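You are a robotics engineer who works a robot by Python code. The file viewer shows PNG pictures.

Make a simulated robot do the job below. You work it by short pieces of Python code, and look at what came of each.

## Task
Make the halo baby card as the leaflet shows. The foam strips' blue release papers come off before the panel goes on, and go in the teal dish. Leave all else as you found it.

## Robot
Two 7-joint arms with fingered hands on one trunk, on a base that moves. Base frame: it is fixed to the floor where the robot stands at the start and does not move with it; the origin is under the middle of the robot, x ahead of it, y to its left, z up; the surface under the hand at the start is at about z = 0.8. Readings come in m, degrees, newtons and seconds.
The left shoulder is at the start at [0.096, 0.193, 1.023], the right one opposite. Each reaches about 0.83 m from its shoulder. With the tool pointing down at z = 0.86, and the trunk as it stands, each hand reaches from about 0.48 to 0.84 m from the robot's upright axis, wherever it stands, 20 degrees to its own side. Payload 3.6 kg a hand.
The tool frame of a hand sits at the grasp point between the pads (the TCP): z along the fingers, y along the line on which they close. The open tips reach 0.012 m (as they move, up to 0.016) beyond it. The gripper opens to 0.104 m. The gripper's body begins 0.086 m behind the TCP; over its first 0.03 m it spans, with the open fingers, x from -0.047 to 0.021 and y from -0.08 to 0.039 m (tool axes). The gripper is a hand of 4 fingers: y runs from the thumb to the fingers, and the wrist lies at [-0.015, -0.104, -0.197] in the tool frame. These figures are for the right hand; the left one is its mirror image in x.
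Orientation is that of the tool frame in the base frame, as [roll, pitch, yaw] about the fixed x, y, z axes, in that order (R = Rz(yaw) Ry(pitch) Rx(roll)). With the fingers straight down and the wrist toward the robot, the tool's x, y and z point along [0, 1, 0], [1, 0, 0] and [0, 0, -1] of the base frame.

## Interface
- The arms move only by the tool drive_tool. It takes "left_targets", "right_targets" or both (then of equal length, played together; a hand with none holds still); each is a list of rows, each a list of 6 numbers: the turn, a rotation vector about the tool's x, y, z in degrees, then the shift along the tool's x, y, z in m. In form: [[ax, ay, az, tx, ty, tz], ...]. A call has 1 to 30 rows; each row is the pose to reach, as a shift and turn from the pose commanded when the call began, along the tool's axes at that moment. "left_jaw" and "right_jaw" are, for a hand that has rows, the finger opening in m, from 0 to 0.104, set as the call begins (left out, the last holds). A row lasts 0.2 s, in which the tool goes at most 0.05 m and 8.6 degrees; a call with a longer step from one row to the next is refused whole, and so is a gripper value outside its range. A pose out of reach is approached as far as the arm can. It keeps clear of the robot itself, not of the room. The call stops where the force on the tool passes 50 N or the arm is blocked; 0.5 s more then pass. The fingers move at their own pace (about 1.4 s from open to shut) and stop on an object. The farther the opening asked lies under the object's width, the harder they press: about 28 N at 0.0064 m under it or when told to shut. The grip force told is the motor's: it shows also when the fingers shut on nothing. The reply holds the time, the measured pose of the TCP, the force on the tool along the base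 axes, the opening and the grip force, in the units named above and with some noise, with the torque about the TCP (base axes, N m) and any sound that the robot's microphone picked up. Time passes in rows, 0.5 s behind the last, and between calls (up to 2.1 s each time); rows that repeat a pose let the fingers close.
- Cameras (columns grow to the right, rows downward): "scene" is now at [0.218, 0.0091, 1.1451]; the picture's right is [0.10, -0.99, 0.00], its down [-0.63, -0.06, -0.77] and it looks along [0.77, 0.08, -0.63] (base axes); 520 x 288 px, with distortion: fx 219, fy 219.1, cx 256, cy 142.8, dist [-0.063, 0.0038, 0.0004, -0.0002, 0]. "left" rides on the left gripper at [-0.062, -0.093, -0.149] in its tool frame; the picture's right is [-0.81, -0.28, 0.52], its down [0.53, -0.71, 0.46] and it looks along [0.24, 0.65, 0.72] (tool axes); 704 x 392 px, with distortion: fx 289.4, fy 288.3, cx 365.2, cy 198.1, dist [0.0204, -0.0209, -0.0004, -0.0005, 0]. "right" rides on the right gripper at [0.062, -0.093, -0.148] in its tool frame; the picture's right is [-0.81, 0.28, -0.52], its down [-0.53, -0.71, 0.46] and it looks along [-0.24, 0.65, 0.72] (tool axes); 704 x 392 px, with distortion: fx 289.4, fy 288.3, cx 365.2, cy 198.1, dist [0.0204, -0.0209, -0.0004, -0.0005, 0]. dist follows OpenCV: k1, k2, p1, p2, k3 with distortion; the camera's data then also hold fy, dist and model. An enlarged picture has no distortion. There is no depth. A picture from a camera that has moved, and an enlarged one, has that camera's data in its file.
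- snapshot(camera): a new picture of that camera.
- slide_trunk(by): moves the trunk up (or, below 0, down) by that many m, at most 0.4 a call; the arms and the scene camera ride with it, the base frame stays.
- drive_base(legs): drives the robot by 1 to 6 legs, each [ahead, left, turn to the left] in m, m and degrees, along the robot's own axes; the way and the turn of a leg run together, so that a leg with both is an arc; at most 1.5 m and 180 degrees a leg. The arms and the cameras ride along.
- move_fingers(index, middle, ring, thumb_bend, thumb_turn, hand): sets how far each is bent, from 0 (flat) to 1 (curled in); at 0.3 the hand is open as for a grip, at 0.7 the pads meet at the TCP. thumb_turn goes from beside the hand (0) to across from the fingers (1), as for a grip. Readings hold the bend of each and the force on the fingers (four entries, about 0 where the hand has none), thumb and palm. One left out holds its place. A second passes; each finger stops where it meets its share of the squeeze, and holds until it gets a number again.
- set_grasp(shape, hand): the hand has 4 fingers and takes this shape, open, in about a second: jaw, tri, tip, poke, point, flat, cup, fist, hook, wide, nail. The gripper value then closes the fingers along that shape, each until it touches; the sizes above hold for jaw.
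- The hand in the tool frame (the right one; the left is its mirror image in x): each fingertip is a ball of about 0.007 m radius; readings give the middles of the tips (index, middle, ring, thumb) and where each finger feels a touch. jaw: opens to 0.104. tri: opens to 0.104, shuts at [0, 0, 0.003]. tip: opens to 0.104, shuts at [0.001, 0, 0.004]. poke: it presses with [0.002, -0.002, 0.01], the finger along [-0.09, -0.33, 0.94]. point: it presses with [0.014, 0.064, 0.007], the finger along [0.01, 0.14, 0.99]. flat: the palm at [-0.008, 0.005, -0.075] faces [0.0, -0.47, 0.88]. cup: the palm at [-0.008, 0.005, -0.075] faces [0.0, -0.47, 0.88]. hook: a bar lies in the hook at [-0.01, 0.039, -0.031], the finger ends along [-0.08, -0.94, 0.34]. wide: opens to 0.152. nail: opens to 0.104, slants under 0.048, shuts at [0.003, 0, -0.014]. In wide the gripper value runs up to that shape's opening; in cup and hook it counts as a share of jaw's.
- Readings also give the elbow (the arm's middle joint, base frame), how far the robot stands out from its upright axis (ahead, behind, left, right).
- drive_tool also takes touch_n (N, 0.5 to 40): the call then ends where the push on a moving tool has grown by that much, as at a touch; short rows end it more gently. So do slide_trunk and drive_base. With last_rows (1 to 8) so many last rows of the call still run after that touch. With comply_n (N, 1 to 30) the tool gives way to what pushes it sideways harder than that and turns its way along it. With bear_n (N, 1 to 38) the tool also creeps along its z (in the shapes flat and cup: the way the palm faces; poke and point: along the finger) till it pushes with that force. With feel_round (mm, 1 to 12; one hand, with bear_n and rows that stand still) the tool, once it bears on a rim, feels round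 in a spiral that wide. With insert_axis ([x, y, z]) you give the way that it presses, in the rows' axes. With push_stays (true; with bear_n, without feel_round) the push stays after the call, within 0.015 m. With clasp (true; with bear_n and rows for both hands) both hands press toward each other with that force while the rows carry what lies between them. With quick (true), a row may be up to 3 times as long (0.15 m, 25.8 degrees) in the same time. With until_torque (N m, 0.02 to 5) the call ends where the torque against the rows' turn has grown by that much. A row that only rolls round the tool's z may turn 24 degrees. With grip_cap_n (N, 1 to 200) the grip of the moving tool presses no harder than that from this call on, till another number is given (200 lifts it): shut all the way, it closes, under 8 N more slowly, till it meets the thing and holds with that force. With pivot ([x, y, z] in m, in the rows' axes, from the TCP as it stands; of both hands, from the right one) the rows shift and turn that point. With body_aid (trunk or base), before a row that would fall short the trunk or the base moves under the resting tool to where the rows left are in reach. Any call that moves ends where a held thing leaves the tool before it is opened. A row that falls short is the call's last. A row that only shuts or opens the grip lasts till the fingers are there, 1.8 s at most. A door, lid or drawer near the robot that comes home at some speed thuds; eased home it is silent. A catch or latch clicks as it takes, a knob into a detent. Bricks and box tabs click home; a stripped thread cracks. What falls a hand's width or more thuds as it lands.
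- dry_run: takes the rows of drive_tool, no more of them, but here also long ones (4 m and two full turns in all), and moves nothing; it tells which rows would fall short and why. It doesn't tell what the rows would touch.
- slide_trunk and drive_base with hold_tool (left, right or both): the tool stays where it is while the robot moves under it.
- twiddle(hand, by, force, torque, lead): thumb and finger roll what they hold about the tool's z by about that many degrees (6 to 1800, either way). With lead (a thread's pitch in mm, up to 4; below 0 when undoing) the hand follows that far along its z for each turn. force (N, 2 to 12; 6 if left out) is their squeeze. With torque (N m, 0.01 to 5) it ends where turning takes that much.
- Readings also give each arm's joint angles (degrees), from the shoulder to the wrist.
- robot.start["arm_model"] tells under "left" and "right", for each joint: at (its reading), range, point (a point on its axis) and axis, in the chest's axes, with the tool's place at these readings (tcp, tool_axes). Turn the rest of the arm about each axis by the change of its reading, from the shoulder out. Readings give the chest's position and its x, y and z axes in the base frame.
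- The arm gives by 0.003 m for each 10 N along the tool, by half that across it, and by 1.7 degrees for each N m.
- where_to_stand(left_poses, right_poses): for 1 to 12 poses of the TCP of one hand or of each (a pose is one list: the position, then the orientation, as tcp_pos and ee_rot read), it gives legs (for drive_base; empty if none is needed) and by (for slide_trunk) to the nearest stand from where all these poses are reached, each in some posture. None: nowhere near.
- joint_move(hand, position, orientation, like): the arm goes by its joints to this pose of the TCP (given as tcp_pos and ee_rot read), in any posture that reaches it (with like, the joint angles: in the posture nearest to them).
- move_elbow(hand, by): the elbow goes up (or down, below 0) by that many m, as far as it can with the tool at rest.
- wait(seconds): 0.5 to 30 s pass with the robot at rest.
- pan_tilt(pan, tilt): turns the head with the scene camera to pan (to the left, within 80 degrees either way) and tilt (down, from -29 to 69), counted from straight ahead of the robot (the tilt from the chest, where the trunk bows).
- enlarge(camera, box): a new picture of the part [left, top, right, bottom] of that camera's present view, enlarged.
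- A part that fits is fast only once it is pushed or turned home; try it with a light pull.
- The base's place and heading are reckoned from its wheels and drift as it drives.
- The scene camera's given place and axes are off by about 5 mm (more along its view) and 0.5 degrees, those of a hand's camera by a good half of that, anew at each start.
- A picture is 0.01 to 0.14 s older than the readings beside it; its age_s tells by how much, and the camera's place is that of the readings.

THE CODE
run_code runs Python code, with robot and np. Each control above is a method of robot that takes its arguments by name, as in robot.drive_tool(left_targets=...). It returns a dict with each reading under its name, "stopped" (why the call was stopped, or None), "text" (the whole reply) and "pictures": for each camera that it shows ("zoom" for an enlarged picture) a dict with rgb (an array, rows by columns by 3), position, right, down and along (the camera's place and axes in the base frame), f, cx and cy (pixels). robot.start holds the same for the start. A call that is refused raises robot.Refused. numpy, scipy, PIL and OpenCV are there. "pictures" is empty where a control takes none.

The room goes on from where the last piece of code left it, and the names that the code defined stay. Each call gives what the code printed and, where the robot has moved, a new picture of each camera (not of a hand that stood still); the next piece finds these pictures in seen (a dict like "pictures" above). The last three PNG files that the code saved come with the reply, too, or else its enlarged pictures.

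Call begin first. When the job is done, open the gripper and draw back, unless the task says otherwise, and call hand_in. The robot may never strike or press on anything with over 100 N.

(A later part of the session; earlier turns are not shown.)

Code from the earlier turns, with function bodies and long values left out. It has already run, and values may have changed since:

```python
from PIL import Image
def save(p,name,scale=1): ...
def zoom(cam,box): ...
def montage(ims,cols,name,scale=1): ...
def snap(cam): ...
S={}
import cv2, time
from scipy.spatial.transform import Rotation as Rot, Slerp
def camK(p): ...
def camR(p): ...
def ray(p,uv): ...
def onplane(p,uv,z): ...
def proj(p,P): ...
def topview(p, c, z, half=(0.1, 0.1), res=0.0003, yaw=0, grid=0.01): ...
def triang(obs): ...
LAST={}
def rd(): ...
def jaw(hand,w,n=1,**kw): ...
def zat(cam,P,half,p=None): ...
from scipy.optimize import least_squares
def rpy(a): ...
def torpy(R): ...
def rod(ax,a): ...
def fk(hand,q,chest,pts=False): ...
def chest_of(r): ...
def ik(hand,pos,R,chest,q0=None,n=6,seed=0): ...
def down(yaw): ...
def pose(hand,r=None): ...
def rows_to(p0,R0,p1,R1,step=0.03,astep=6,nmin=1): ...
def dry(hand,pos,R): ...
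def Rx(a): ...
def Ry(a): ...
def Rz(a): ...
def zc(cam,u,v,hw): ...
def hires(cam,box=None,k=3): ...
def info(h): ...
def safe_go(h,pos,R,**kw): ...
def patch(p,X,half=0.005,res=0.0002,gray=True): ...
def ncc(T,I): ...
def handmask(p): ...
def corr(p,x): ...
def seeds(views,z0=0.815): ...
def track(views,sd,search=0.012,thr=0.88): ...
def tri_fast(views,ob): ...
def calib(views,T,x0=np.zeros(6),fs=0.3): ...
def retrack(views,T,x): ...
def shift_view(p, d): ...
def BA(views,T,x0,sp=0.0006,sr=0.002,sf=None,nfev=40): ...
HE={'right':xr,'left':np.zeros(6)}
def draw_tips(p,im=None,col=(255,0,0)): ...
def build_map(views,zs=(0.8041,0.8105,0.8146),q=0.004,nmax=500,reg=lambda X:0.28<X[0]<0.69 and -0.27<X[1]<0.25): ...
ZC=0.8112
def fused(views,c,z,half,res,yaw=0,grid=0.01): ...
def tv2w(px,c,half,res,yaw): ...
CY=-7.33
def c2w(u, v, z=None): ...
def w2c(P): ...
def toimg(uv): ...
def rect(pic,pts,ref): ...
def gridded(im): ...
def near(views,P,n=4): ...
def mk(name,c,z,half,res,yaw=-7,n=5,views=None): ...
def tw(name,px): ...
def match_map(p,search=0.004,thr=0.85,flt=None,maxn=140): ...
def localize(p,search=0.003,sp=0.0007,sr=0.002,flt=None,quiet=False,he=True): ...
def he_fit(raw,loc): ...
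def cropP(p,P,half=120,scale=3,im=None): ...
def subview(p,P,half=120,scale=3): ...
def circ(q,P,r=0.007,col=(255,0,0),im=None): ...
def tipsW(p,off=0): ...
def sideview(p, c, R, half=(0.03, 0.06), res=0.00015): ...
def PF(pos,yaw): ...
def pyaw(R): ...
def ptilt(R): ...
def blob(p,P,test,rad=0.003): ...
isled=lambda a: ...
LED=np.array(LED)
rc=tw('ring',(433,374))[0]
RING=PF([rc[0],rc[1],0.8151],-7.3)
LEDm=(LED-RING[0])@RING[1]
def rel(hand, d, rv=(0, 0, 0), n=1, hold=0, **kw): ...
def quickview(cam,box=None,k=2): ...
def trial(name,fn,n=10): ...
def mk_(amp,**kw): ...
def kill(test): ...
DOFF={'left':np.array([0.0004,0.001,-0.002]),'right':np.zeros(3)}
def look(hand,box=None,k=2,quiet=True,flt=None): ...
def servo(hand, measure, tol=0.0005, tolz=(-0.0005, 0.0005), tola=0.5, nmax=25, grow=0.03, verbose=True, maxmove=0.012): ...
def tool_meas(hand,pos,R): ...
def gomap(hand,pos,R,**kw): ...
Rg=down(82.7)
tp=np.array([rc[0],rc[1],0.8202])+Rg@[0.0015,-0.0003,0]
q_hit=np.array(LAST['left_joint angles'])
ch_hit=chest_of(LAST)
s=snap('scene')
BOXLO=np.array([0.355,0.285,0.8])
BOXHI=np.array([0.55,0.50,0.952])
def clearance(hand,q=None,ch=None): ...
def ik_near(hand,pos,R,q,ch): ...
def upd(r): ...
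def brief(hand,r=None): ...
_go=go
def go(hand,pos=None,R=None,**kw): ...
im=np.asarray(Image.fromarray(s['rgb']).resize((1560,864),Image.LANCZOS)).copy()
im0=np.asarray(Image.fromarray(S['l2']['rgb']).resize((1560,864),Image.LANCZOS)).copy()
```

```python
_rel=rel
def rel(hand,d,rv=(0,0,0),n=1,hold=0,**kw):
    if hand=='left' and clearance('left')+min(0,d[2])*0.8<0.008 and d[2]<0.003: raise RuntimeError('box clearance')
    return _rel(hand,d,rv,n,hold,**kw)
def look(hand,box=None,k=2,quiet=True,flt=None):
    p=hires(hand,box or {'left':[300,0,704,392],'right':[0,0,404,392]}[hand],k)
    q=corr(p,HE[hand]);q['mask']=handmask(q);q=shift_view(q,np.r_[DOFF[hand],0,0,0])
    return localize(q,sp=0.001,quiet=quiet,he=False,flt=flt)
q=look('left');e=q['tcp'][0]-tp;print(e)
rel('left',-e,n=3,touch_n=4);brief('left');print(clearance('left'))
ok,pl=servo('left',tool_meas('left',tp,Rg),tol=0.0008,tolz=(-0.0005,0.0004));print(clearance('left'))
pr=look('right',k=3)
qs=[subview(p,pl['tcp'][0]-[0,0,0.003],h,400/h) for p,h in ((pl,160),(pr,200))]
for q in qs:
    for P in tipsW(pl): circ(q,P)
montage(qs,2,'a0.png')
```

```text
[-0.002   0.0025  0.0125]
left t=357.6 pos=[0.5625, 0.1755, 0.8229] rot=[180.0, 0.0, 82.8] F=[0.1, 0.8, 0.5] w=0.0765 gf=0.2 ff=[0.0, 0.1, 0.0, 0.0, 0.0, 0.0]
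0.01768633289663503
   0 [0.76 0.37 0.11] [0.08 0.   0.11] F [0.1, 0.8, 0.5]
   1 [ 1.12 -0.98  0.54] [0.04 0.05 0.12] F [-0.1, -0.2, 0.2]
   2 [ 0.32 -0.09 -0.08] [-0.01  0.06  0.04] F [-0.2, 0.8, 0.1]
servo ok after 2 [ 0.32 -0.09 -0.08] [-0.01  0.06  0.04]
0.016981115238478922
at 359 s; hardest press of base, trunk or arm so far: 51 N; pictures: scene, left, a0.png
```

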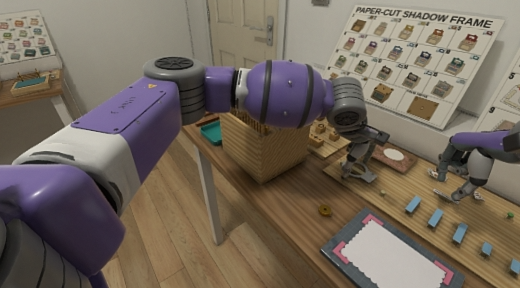

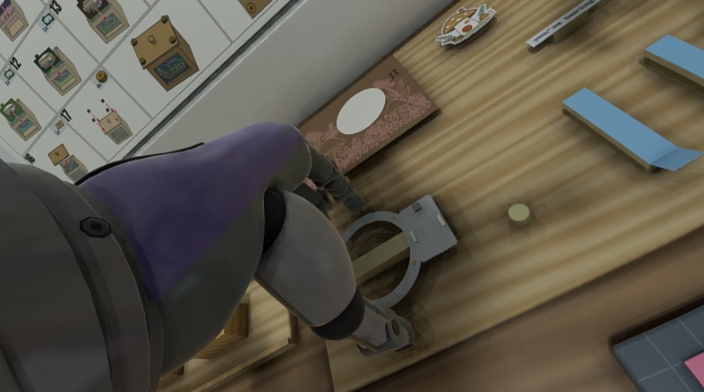

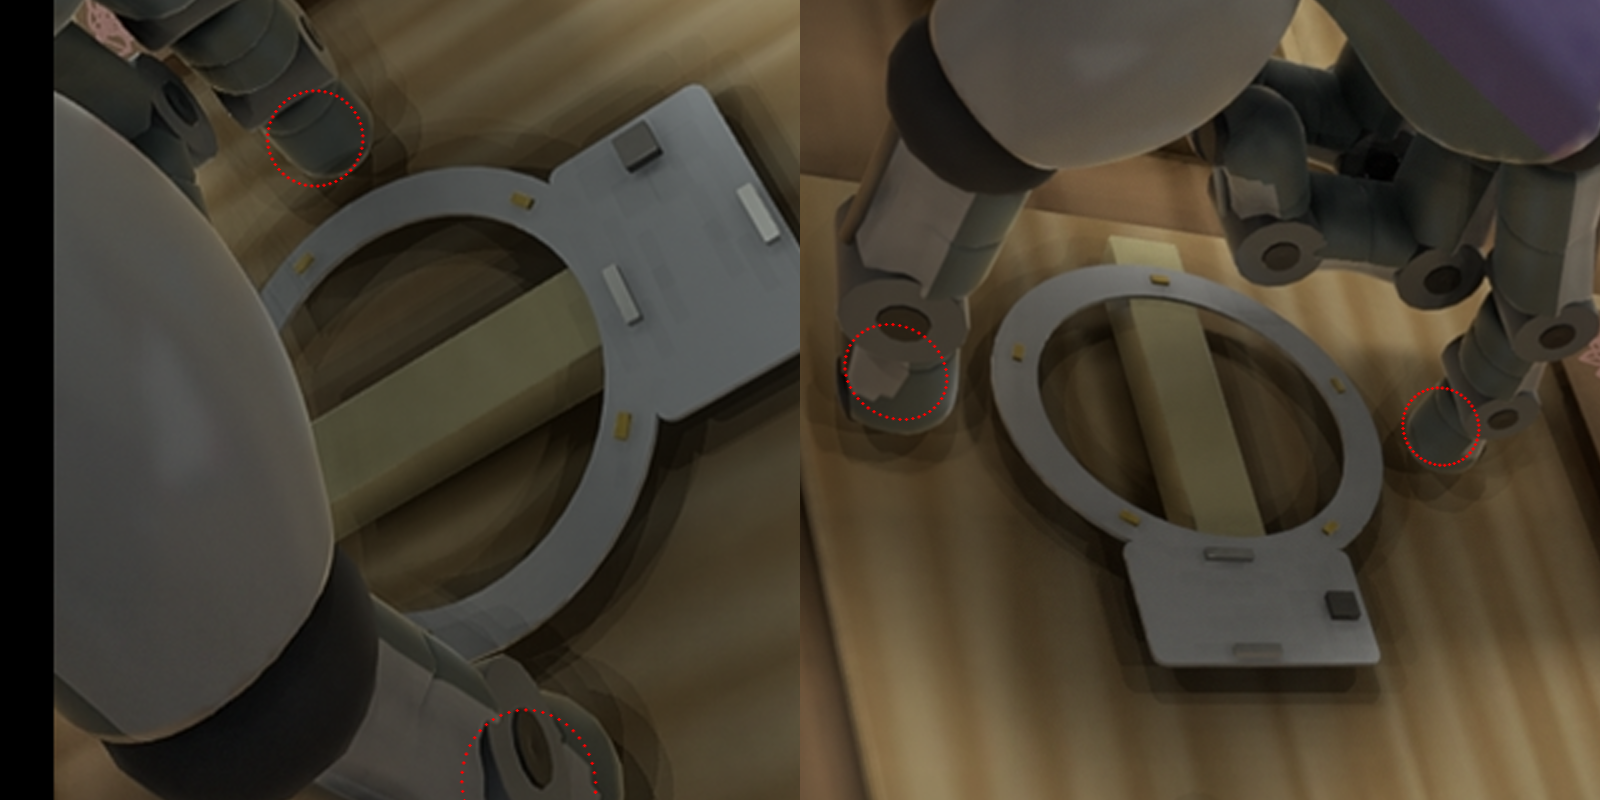

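```python
def fit_pose(pose0,cor,sp=0.003,sr=0.1,sc=1.0,stilt=None):
    # cor: (view, model point, uv) or (view, model point, uv, normal)
    p0,R0=pose0
    groups={}
    for c in cor: groups.setdefault(id(c[0]),[c[0],[],[],[]])
    for c in cor:
        g=groups[id(c[0])]
        if len(c)==3:
            for n in ((1,0),(0,1)): g[1].append(c[1]);g[2].append(c[2]);g[3].append(n)
        else: g[1].append(c[1]);g[2].append(c[2]);g[3].append(c[3])
    G=[(g[0],np.array(g[1]),np.array(g[2]),np.array(g[3])) for g in groups.values()]
    def res(z):
        R=Rot.from_rotvec(z[3:]).as_matrix()@R0;p=p0+z[:3]
        return np.concatenate([((proj(v,p+M@R.T)-uv)*n).sum(1) for v,M,uv,n in G])
    sg=np.r_[np.ones(3)*sp,stilt or sr,stilt or sr,sr]
    def f(z,s):
        e=res(z)/s;return np.r_[np.sign(e)*np.sqrt(np.log1p(e**2))*s/sc,z/sg]
    z=np.zeros(6)
    for s in (4*sc,sc): z=least_squares(f,z,args=(s,),x_scale=[.001]*3+[.02]*3).x
    return (p0+z[:3],Rot.from_rotvec(z[3:]).as_matrix()@R0),res(z)
def fit_ring(views,ps,rad=0.0035):
    for it in range(2):
        cor=[]
        for v in views:
            for m in LEDm:
                uv=blob(v,ps[0]+ps[1]@m,isled,rad)
                if uv is not None: cor.append((v,m,uv))
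        ps,e=fit_pose(ps,cor)
    return ps,len(cor),np.abs(e).max()
def show(ps): return 'pos %s card %s z-card %.2f yaw-card %.2f tilt %s'%(ps[0].round(4),w2c(ps[0]).round(2),(ps[0][2]-ZC)*1000,pyaw(ps[1])-CY-90,ptilt(ps[1]).round(1))
RING=(RING[0],Rz(-7.3-90))
print(RING[1],show(RING))
LEDm=(LED-RING[0])@RING[1]
print(LEDm*1000)
ps,n,e=fit_ring([pl,pr],RING);print(show(ps),n,e)
jaw('left',0.055,8,grip_cap_n=3);brief('left');print(LAST['left_fingertips'])
kill(lambda X:np.linalg.norm(X[:2]-[0.558,0.165])<0.062 and X[2]>0.8142 and X[0]<0.61)
pl=look('left',k=3);pr=look('right',k=3)
ps,n,e=fit_ring([pl,pr],RING);print(show(ps),n,e)
qs=[subview(p,pl['tcp'][0]-[0,0,0.003],h,400/h) for p,h in ((pl,240),(pr,200))]
montage(qs,2,'a0.png')
```

```text
[[-0.1271  0.9919  0.    ]
 [-0.9919 -0.1271 -0.    ]
 [-0.      0.      1.    ]] pos [0.5616 0.1756 0.8151] card [-175.51  160.52] z-card 3.90 yaw-card -89.97 tilt [-0.  0.]
[[-29.3004  -0.0764   0.7793]
 [ -9.2943  27.6429   0.6085]
 [ 23.2521  17.0796   0.647 ]
 [ 23.2578 -17.1269   0.6963]
 [ -9.1907 -27.7458   0.7426]]
pos [0.5616 0.1757 0.815 ] card [-175.58  160.58] z-card 3.81 yaw-card -89.96 tilt [ 0.1 -0.1] 8 0.10463689976165824
left t=361.3 pos=[0.5611, 0.1753, 0.8226] rot=[180.0, 0.0, 82.7] F=[0.31, -0.08, 0.47] w=0.0584 gf=3.6 ff=[2.7, 0.0, 0.1, 0.0, 2.2, 0.0]
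[[-0.0007, 0.0359, 0.0043], [0.0091, -0.0029, -0.0526], [0.0245, -0.0056, -0.0596], [-0.0005, -0.0375, 0.0027]]
dropped 24 map points
pos [0.5616 0.1757 0.8151] card [-175.53  160.59] z-card 3.93 yaw-card -90.01 tilt [-0.1 -0.3] 8 1.2189001763855458
at 361 s; hardest press of base, trunk or arm so far: 51 N; pictures: scene, left, a0.png
```

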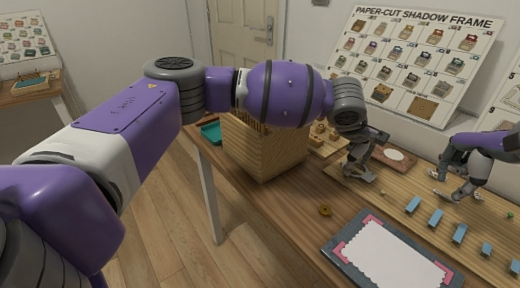

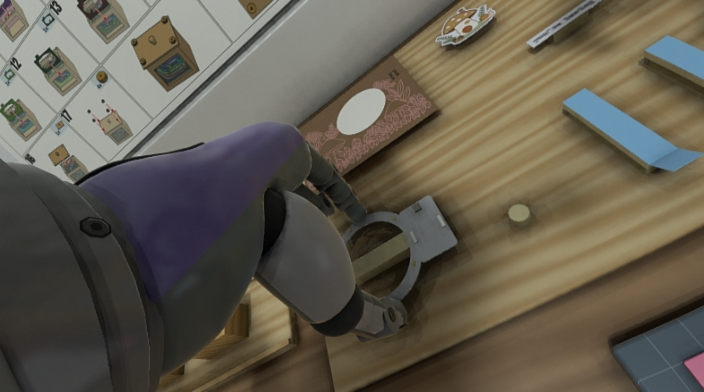

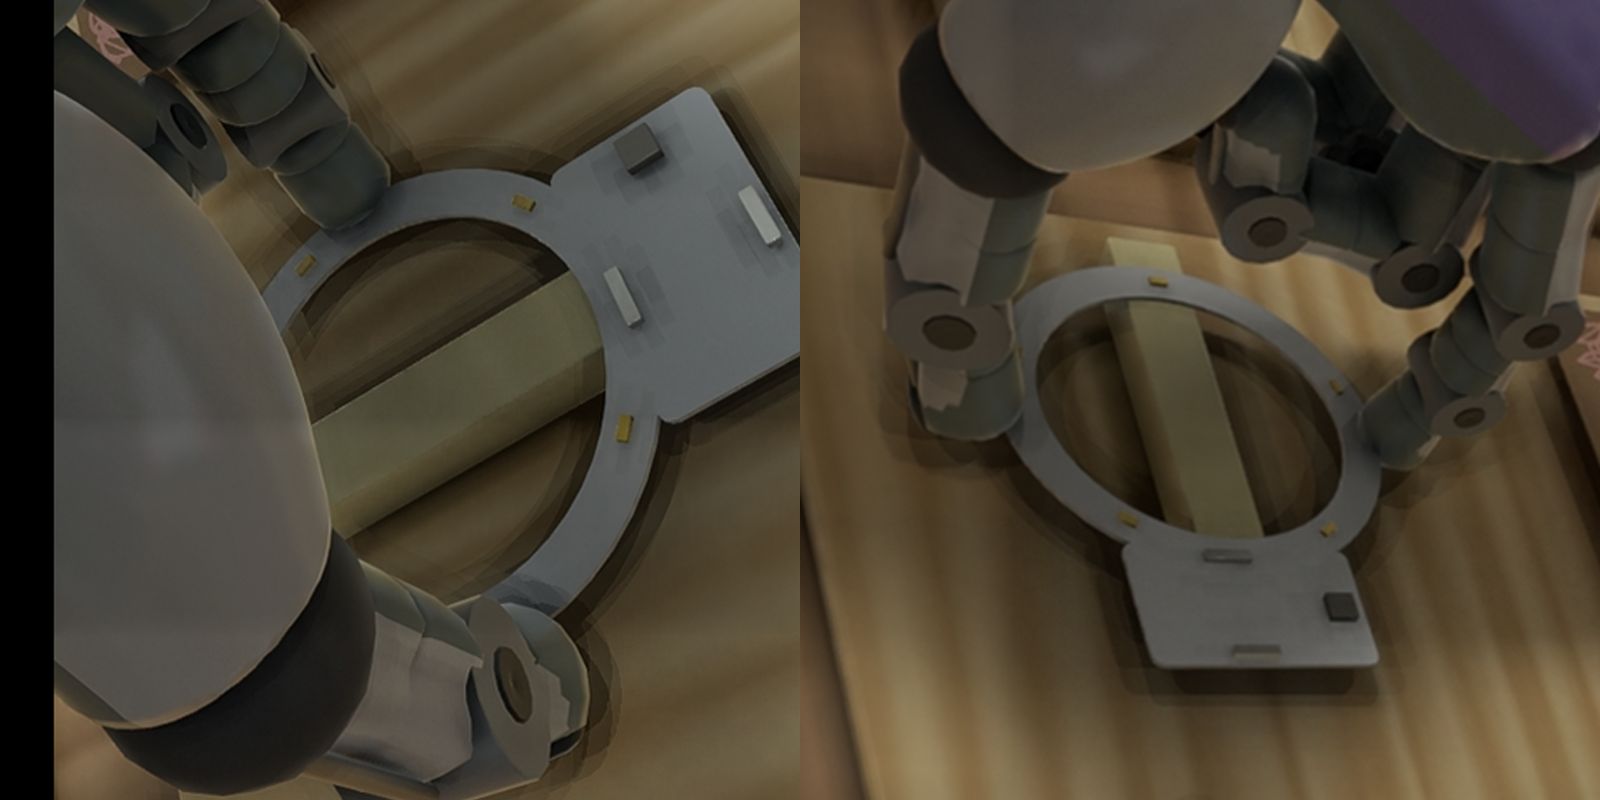

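```python
def show(ps): return 'pos %s card %s z-card %.2f yaw-card %.2f tilt %s'%(ps[0].round(4),w2c(ps[0]).round(2),(ps[0][2]-ZC)*1000,pyaw(ps[1])-CY,ptilt(ps[1]).round(1))
def intool(ps,q): c,R=q['tcp'];return R.T@(ps[0]-c),R.T@ps[1]
def fromtool(g,q): c,R=q['tcp'];return c+R@g[0],R@g[1]
G=intool(ps,pl);print(G[0])
rel('left',[0,0,0.006],n=3,hold=2);brief('left')
for k in range(2):
    pl=look('left',k=3);pr=look('right',k=3)
    ps,n,e=fit_ring([pl,pr],fromtool(G,pl));print(show(ps),n,e);G=intool(ps,pl);print(G[0])
    upd(robot.wait(seconds=4));brief('left')
qs=[subview(p,pl['tcp'][0]-[0,0,0.003],h,400/h) for p,h in ((pl,240),(pr,200))]
montage(qs,2,'a0.png')
```

```text
[-0.0014 -0.0001  0.0055]
left t=362.8 pos=[0.5605, 0.1753, 0.8279] rot=[180.0, 0.0, 82.8] F=[0.45, -0.14, 0.77] w=0.0556 gf=0.0 ff=[0.0, 0.0, 0.0, 0.0, 0.1, 0.0] STOPPED: stopped in row 5 (left hand): the held thing left the tool; the commanded pose is now the measured one
pos [0.5616 0.1757 0.815 ] card [-175.53  160.56] z-card 3.81 yaw-card 0.01 tilt [0.1 0.1] 7 0.1321215792570456
[0.0003 0.0014 0.0095]
left t=366.8 pos=[0.5605, 0.1751, 0.828] rot=[180.0, 0.0, 82.8] F=[-0.06, 0.05, -0.08] w=0.0557 gf=0.0 ff=[0.0, 0.0, 0.0, 0.0, 0.0, 0.0]
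pos [0.5616 0.1757 0.815 ] card [-175.52  160.55] z-card 3.83 yaw-card -0.00 tilt [ 0.2 -0. ] 7 0.2171446035971485
[0.0005 0.0013 0.0095]
left t=370.8 pos=[0.5605, 0.1751, 0.828] rot=[180.0, 0.0, 82.8] F=[0.04, 0.03, 0.01] w=0.0557 gf=0.1 ff=[0.0, 0.0, 0.1, 0.0, 0.0, 0.0]
at 371 s; hardest press of base, trunk or arm so far: 51 N; pictures: scene, left, a0.png
```

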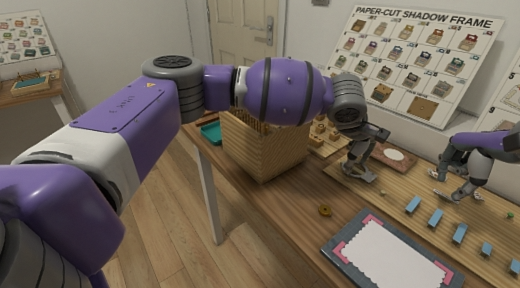

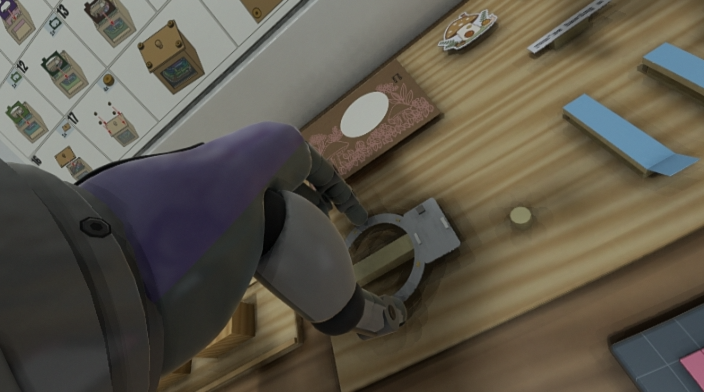

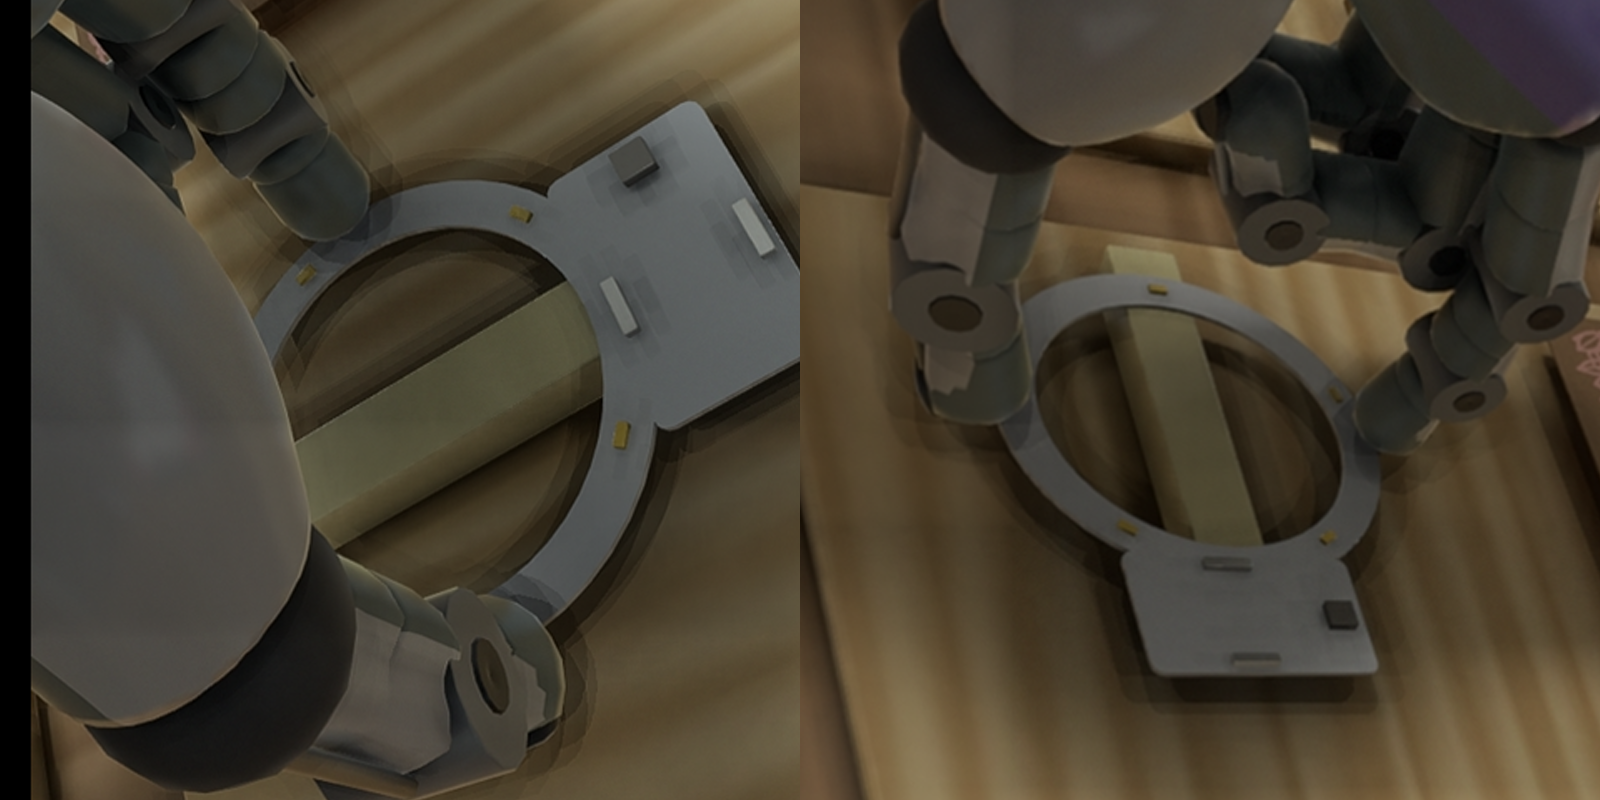

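```python
c,R=pl['tcp']
P,e=triang([(qs[0],(318,190)),(qs[1],(594,415))]);print('index',R.T@(P-c),P,pl['tips'][0],e)
P,e=triang([(qs[0],(500,665)),(qs[1],(175,372))]);print('thumb',R.T@(P-c),P,pl['tips'][3],e)
jaw('left',0.078,3);print(LAST['left_fingertips'])
print(clearance('left'))
f0=np.array(rd()['left_mean force'])
rel('left',[0,0,-0.0105],n=10,touch_n=2.0);brief('left');print(clearance('left'))
q=look('left');print('tcp z',q['tcp'][0])
Image.new('RGB',(8,8)).save('a0.png')
```

```text
index [0.0013 0.0361 0.0034] [0.5963 0.1721 0.8212] [0.0004 0.0352 0.0041] [0.0001650228571533414, 0.00016502285715341925]
thumb [-0.0025 -0.0365 -0.0012] [0.5237 0.1775 0.8258] [ 0.0004 -0.036   0.0039] [1.963415614852385e-05, 1.963415614859585e-05]
[[-0.0001, 0.0454, 0.0042], [0.0096, -0.0036, -0.0474], [0.0248, -0.0076, -0.0564], [-0.0003, -0.0459, 0.0032]]
0.020907959466283238
left t=374.9 pos=[0.561, 0.176, 0.8162] rot=[180.0, 0.0, 82.8] F=[-0.3, 0.6, -0.4] w=0.0785 gf=0.1 ff=[0.0, 0.1, 0.0, 0.1, 0.1, 0.1]
0.012272359446950501
tcp z [0.5622 0.1776 0.8133]
at 375 s; hardest press of base, trunk or arm so far: 51 N; pictures: scene, left, a0.png
```

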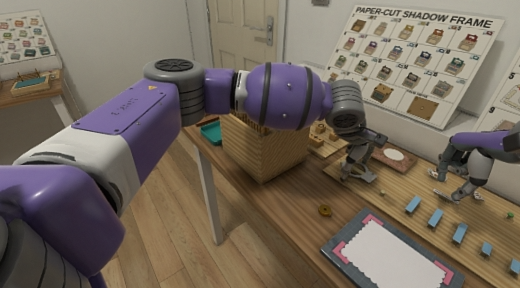

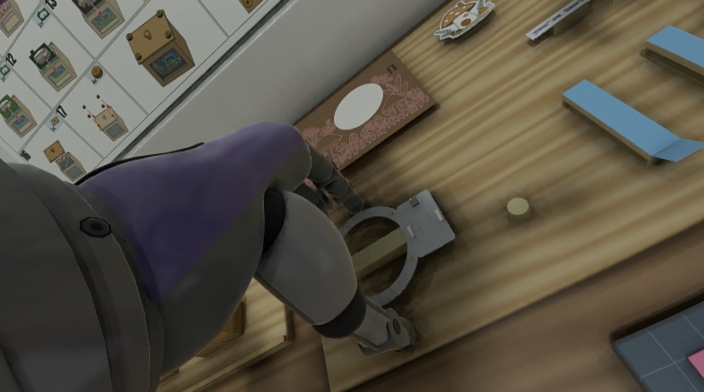

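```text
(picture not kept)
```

```python
for k in range(4):
    rel('left',[0,0,-0.001],n=1,hold=2,touch_n=2.0);q=look('left')
    print(q['tcp'][0],LAST['left_tcp_pos'],LAST['left_mean force'] if 'left_mean force' in LAST else LAST['left_force'],LAST['left_finger forces'],LAST['stopped'],round(clearance('left'),4))
    if max(LAST['left_finger forces'])>0.5: break
print(LAST['text'])
Image.new('RGB',(8,8)).save('a0.png')
```

```text
[0.5622 0.1775 0.8135] [0.561, 0.1759, 0.8164] [-0.1, -0.38, -0.01] [0.1, 0.0, 0.0, 0.0, 0.1, 0.0] None 0.013
[0.5621 0.1775 0.813 ] [0.561, 0.1759, 0.8159] [0.09, 0.5, 0.89] [1.0, 0.0, 0.1, 0.1, 0.3, 0.0] None 0.0124
clock: 376.6
left_tcp_pos: [0.561, 0.1759, 0.8159]
left_ee_rot: [179.9, 0.0, 82.8]
left_force: [-0.2, -0.4, 1.1]
left_mean force: [0.09, 0.5, 0.89]
left_torque: [-0.01, -0.04, 0.02]
left_grip_width: 0.0779
left_grip_force: 0.0
left_shape: tip
left_bend: [0.4, 0.93, 0.95, 0.4, 0.99]
left_finger forces: [1.0, 0.0, 0.1, 0.1, 0.3, 0.0]
left_fingertips: [[-0.0001, 0.0454, 0.0042], [0.0096, -0.0036, -0.0474], [0.0248, -0.0076, -0.0564], [-0.0003, -0.0459, 0.0032]]
left_touch: [[-0.0021, 0.0508, 0.0107], -, -, -]
left_joint angles: [127.4, 45.3, -97.7, 92.8, 63.3, -56.6, 49.9]
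left_elbow: [0.2458, 0.3961, 1.0505]
right_tcp_pos: [0.5291, -0.0002, 0.9032]
right_ee_rot: [180.0, 0.1, 129.9]
right_force: [-0.2, 0.2, 1.0]
right_mean force: [-0.08, 0.08, -0.04]
right_torque: [-0.02, 0.01, -0.01]
right_grip_width: 0.0275
right_grip_force: 0.2
right_shape: tip
right_bend: [0.58, 0.93, 0.95, 0.59, 1.0]
right_finger forces: [0.0, 0.1, 0.0, 0.1, 0.1, 0.1]
right_fingertips: [[-0.0011, 0.0224, 0.0042], [-0.0091, -0.0033, -0.0469], [-0.025, -0.0078, -0.055], [0.0001, -0.0232, 0.0031]]
right_joint angles: [134.2, 27.8, -92.1, 87.7, 83.2, -57.8, 24.0]
right_elbow: [0.2939, -0.3125, 1.0846]
left joints allow a turn about the tool's z of: [90.0, -120.0]
trunk travel left (down, up): [-0.271, 0.265]
robot x, y, heading: [-0.0882, 0.0001, 0.0]
stands out: [0.705, 0.289, 0.464, 0.377]
chest position: [-0.0121, -0.0002, 1.0544]
chest axes: [[0.8124, 0.0022, -0.5831], [-0.0027, 1.0, 0.0], [0.5831, 0.0016, 0.8124]]
head pan, tilt: [44.9, 35.0]
hardest press of base, trunk or arm so far: 51 N
stops so far: 1
at 377 s; hardest press of base, trunk or arm so far: 51 N; pictures: scene, a0.png
```

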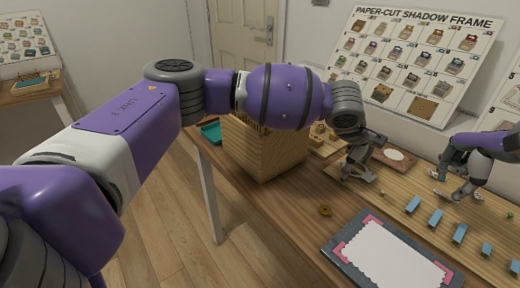

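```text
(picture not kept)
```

```python
tp=np.array([rc[0],rc[1],0.8178])+Rg@[0.0005,0,0]
rel('left',[0,0,0.005],n=2)
ok,pl=servo('left',tool_meas('left',tp,Rg),tol=0.0008,tolz=(-0.0004,0.0004));print(clearance('left'))
def touchline(h): print([l for l in LAST['text'].split('\n') if l.startswith(h+'_touch') or l.startswith(h+'_fingertips')])
jaw('left',0.055,8,grip_cap_n=3);brief('left');touchline('left')
pl=look('left',k=3);pr=look('right',k=3)
ps,n,e=fit_ring([pl,pr],RING);print(show(ps),n,e);G=intool(ps,pl);print(G[0])
rel('left',[0,0,0.006],n=3,hold=2);brief('left');touchline('left')
for k in range(2):
    pl=look('left',k=3);pr=look('right',k=3)
    ps,n,e=fit_ring([pl,pr],fromtool(G,pl));print(show(ps),n,e);G=intool(ps,pl);print(G[0])
    upd(robot.wait(seconds=4));brief('left')
qs=[subview(p,pl['tcp'][0]-[0,0,0.003],h,400/h) for p,h in ((pl,240),(pr,200))]
montage(qs,2,'a0.png')
```

```text
0 [-0.49  2.87 -0.63] [-0.04  0.01  0.05] F [0.2, 1.2, 0.8]
   1 [ 0.83 -2.08  0.56] [ 0.02 -0.03  0.05] F [-0.8, -0.6, -0.3]
   2 [ 0.55 -0.57 -0.36] [0.03 0.02 0.1 ] F [-0.1, -0.5, -0.3]
servo ok after 2 [ 0.55 -0.57 -0.36] [0.03 0.02 0.1 ]
0.015056786261539654
left t=381.0 pos=[0.562, 0.174, 0.8209] rot=[180.0, 0.0, 82.8] F=[0.48, -0.18, -0.08] w=0.0599 gf=2.8 ff=[2.7, 0.0, 0.0, 0.1, 1.7, 0.0]
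['left_fingertips: [[-0.0002, 0.0369, 0.0041], [0.0088, -0.0038, -0.0532], [0.025, -0.0058, -0.0615], [0.0009, -0.0384, 0.0036]]', 'left_touch: [[-0.0005, 0.0304, 0.0042], -, -, [-0.0009, -0.031, 0.0032]]']
pos [0.5617 0.1758 0.8149] card [-175.62  160.63] z-card 3.72 yaw-card 0.03 tilt [0.1 0.1] 8 0.29028913482193275
[ 0.0001 -0.0009  0.0025]
left t=382.4 pos=[0.5608, 0.1738, 0.8263] rot=[180.0, 0.0, 82.8] F=[1.56, -0.22, 0.45] w=0.0555 gf=0.0 ff=[0.4, 0.0, 0.0, 0.0, 0.1, 0.1] STOPPED: stopped in row 5 (left hand): the held thing left the tool; the commanded pose is now the measured one
['left_fingertips: [[0.0003, 0.0354, 0.004], [0.0087, -0.0038, -0.0469], [0.0252, -0.0074, -0.0547], [-0.0008, -0.0363, 0.0031]]', 'left_touch: [[-0.0007, 0.0318, 0.0095], -, -, -]']
pos [0.5612 0.1755 0.816 ] card [-175.32  160.14] z-card 4.82 yaw-card 0.01 tilt [-0.4 -1. ] 4 0.6478727200909589
[0.0008 0.0001 0.0082]
left t=386.4 pos=[0.561, 0.1738, 0.8264] rot=[180.0, 0.0, 82.8] F=[0.07, 0.02, 0.34] w=0.0561 gf=0.0 ff=[0.4, 0.1, 0.1, 0.0, 0.1, 0.1]
pos [0.5616 0.1757 0.815 ] card [-175.55  160.57] z-card 3.82 yaw-card 0.00 tilt [ 0.1 -0.1] 7 0.1934184219172721
[0.0011 0.0004 0.0092]
left t=390.4 pos=[0.561, 0.1737, 0.8264] rot=[180.0, 0.0, 82.8] F=[0.04, 0.03, 0.22] w=0.0563 gf=0.1 ff=[0.4, 0.1, 0.0, 0.0, 0.0, 0.2]
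at 390 s; hardest press of base, trunk or arm so far: 51 N; pictures: scene, left, a0.png
```

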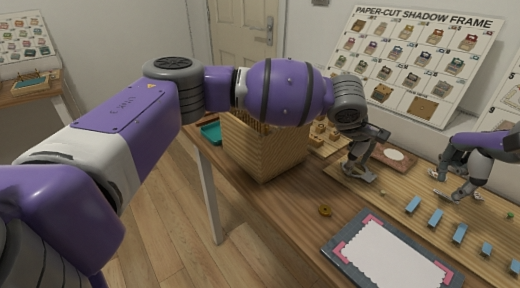

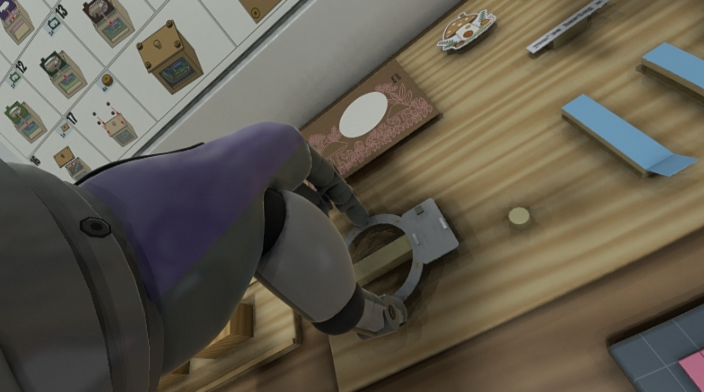

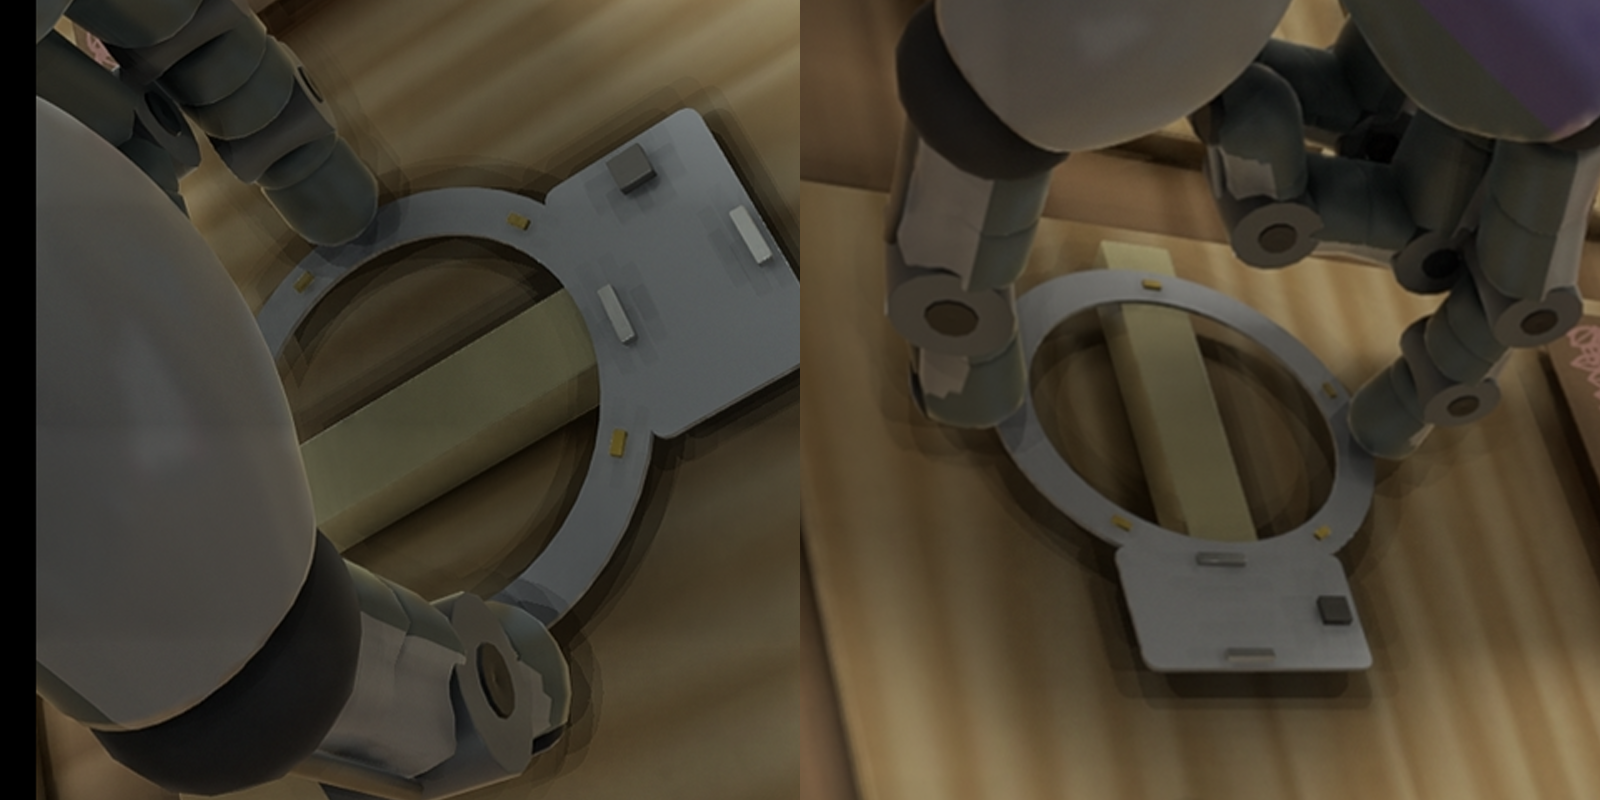

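```python
jaw('left',0.078,3)
rel('left',[0,0,-0.008],n=3,touch_n=4)
tp=np.array([rc[0],rc[1],0.8168])+Rg@[0.0005,0.0003,0]
ok,pl=servo('left',tool_meas('left',tp,Rg),tol=0.0008,tolz=(-0.0005,0.0005));print(clearance('left'))
jaw('left',0.05,8,grip_cap_n=10);brief('left');touchline('left')
pl=look('left',k=3);pr=look('right',k=3)
ps,n,e=fit_ring([pl,pr],RING);print(show(ps),n,e);G=intool(ps,pl);print(G[0])
for k in range(5):
    rel('left',[0,0,0.0015],n=1,hold=2);brief('left');touchline('left')
    if LAST['stopped']: break
pl=look('left',k=3);pr=look('right',k=3)
ps,n,e=fit_ring([pl,pr],fromtool(G,pl));print(show(ps),n,e);G=intool(ps,pl);print(G[0])
qs=[subview(p,pl['tcp'][0]-[0,0,0.003],h,400/h) for p,h in ((pl,240),(pr,200))]
montage(qs,2,'a0.png')
```

```text
0 [-2.11 -1.91 -0.11] [ 0.01 -0.05  0.03] F [0.2, 0.1, -0.7]
   1 [ 0.05  1.28 -1.25] [-0.04 -0.05  0.06] F [0.2, 0.5, 0.1]
   2 [1.18 0.57 0.26] [ 0.03 -0.02  0.11] F [0.2, 0.1, 0.4]
   3 [1.19 0.65 0.44] [ 0.03 -0.02  0.11] F [0.1, 0.0, -0.5]
   4 [ 0.31  1.25 -0.52] [0.02 0.   0.05] F [0.1, 0.5, -0.7]
   5 [-0.5   0.94  0.21] [ 0.03 -0.05  0.1 ] F [0.6, 0.2, 0.2]
   6 [ 0.78 -0.93  1.32] [ 0.03 -0.04  0.06] F [-0.6, -0.3, 1.5]
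   7 [-0.39  0.38 -1.97] [-0.01 -0.03  0.01] F [0.5, -0.7, -0.1]
   8 [-0.58  0.47 -2.22] [-0.01 -0.03  0.01] F [0.7, 0.2, 0.0]
   9 [-0.36  0.47 -0.33] [ 0.06 -0.03  0.13] F [-0.4, -0.7, 0.6]
servo ok after 9 [-0.36  0.47 -0.33] [ 0.06 -0.03  0.13]
0.014565373218685465
left t=400.3 pos=[0.5621, 0.1748, 0.8207] rot=[180.0, 0.0, 82.8] F=[1.04, -0.28, 0.07] w=0.0562 gf=10.4 ff=[10.3, 0.1, 0.0, 0.1, 8.6, 0.1]
['left_fingertips: [[-0.0006, 0.0352, 0.0042], [0.0085, -0.0025, -0.0592], [0.0253, -0.0047, -0.0648], [0.0001, -0.0371, 0.0026]]', 'left_touch: [[0.0004, 0.0317, 0.004], -, -, [0.0, -0.0315, 0.0037]]']
pos [0.5617 0.1757 0.8151] card [-175.59  160.61] z-card 3.86 yaw-card -0.03 tilt [ 0.  -0.1] 8 1.1640933449900785
[-0.001  -0.0004  0.0017]
left t=401.4 pos=[0.5624, 0.1736, 0.8201] rot=[180.0, 0.0, 82.8] F=[-0.01, -0.61, 0.44] w=0.0483 gf=0.1 ff=[0.0, 0.1, 0.1, 0.1, 0.1, 0.0] STOPPED: stopped in row 3 (left hand): the held thing left the tool; the commanded pose is now the measured one
['left_fingertips: [[0.0001, 0.0324, 0.0034], [0.0083, -0.0032, -0.0482], [0.0244, -0.0068, -0.0563], [-0.0004, -0.0331, 0.0035]]']
Traceback (most recent call last):
  File "code46", line 28, in fit_ring
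    ps,e=fit_pose(ps,cor)
         ~~~~~~~~^^^^^^^^
  File "code46", line 19, in fit_pose
    for s in (4*sc,sc): z=least_squares(f,z,args=(s,),x_scale=[.001]*3+[.02]*3).x
                          ~~~~~~~~~~~~~^^^^^^^^^^^^^^^^^^^^^^^^^^^^^^^^^^^^^^^^
  File "code46", line 17, in f
    e=res(z)/s;return np.r_[np.sign(e)*np.sqrt(np.log1p(e**2))*s/sc,z/sg]
      ~~~^^^
  File "code46", line 14, in res
    return np.concatenate([((proj(v,p+M@R.T)-uv)*n).sum(1) for v,M,uv,n in G])
           ~~~~~~~~~~~~~~^^^^^^^^^^^^^^^^^^^^^^^^^^^^^^^^^^^^^^^^^^^^^^^^^^^^^
ValueError: need at least one array to concatenate
at 401 s; hardest press of base, trunk or arm so far: 51 N; pictures: scene, left, 1069_zoom.png, 1070_zoom.png, 1071_zoom.png
```

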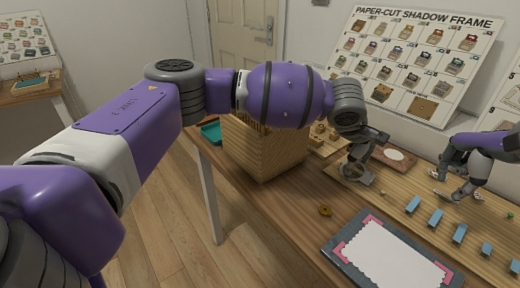

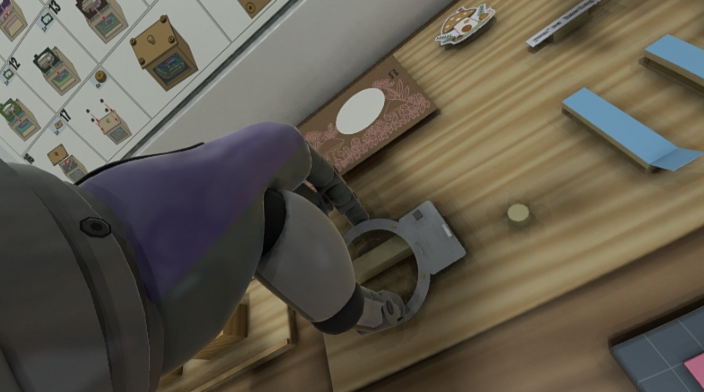

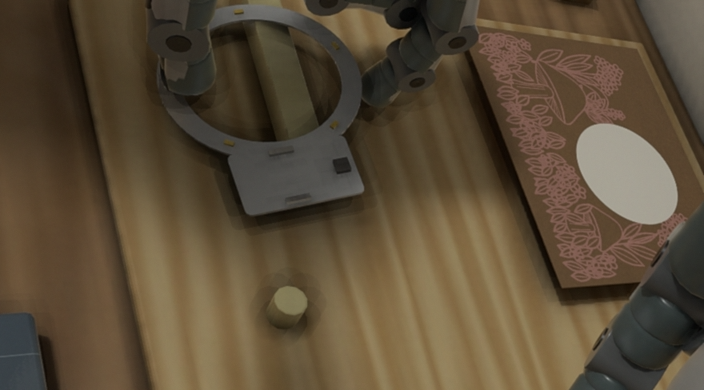

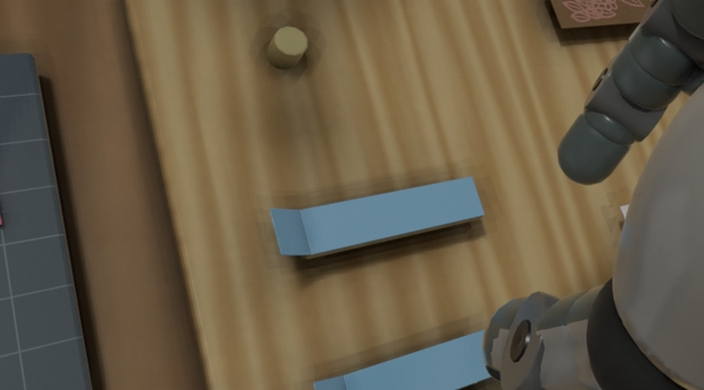

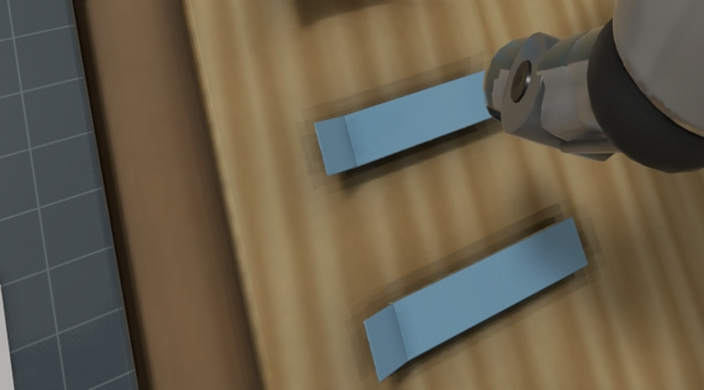

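```python
qs=[subview(p,pl['tcp'][0]-[0,0,0.005],h,400/h) for p,h in ((pl,240),(pr,200))]
montage(qs,2,'a0.png')
robot.pan_tilt(pan=20,tilt=35)
z=zat('scene',np.array([0.555,0.17,0.815]),40);save(z,'a1.png',2)
print(LAST['text'])
```

```text
clock: 401.4
left_tcp_pos: [0.5624, 0.1736, 0.8201]
left_ee_rot: [180.0, 0.0, 82.8]
left_force: [0.2, -0.6, -0.4]
left_mean force: [-0.01, -0.61, 0.44]
left_torque: [0.01, 0.0, -0.01]
left_grip_width: 0.0483
left_grip_force: 0.1
left_shape: tip
left_bend: [0.51, 0.93, 0.96, 0.53, 1.0]
left_finger forces: [0.0, 0.1, 0.1, 0.1, 0.1, 0.0]
left_fingertips: [[0.0001, 0.0324, 0.0034], [0.0083, -0.0032, -0.0482], [0.0244, -0.0068, -0.0563], [-0.0004, -0.0331, 0.0035]]
left_joint angles: [127.3, 45.1, -96.7, 92.5, 63.7, -57.4, 49.3]
left_elbow: [0.2407, 0.3946, 1.0442]
right_tcp_pos: [0.5292, -0.0002, 0.9031]
right_ee_rot: [-179.9, 0.1, 129.9]
right_force: [0.1, 0.3, -0.2]
right_mean force: [0.42, -0.29, 0.33]
right_torque: [0.01, 0.01, -0.01]
right_grip_width: 0.0275
right_grip_force: 0.0
right_shape: tip
right_bend: [0.58, 0.93, 0.95, 0.59, 1.0]
right_finger forces: [0.0, 0.0, 0.0, 0.1, 0.0, 0.1]
right_fingertips: [[-0.0011, 0.0224, 0.0042], [-0.0091, -0.0033, -0.0469], [-0.025, -0.0078, -0.055], [0.0001, -0.0232, 0.0031]]
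right_joint angles: [134.2, 27.8, -92.1, 87.7, 83.2, -57.8, 24.0]
right_elbow: [0.2939, -0.3125, 1.0846]
left joints allow a turn about the tool's z of: [90.0, -120.0]
trunk travel left (down, up): [-0.271, 0.265]
robot x, y, heading: [-0.0882, 0.0001, 0.0]
stands out: [0.703, 0.289, 0.462, 0.377]
chest position: [-0.012, -0.0002, 1.0544]
chest axes: [[0.8123, 0.0022, -0.5832], [-0.0027, 1.0, 0.0], [0.5832, 0.0016, 0.8123]]
head pan, tilt: [44.9, 35.0]
hardest press of base, trunk or arm so far: 51 N
stops so far: 1
stopped in row 3 (left hand): the held thing left the tool; the commanded pose is now the measured one
at 403 s; hardest press of base, trunk or arm so far: 51 N; pictures: scene, a0.png, a1.png
```

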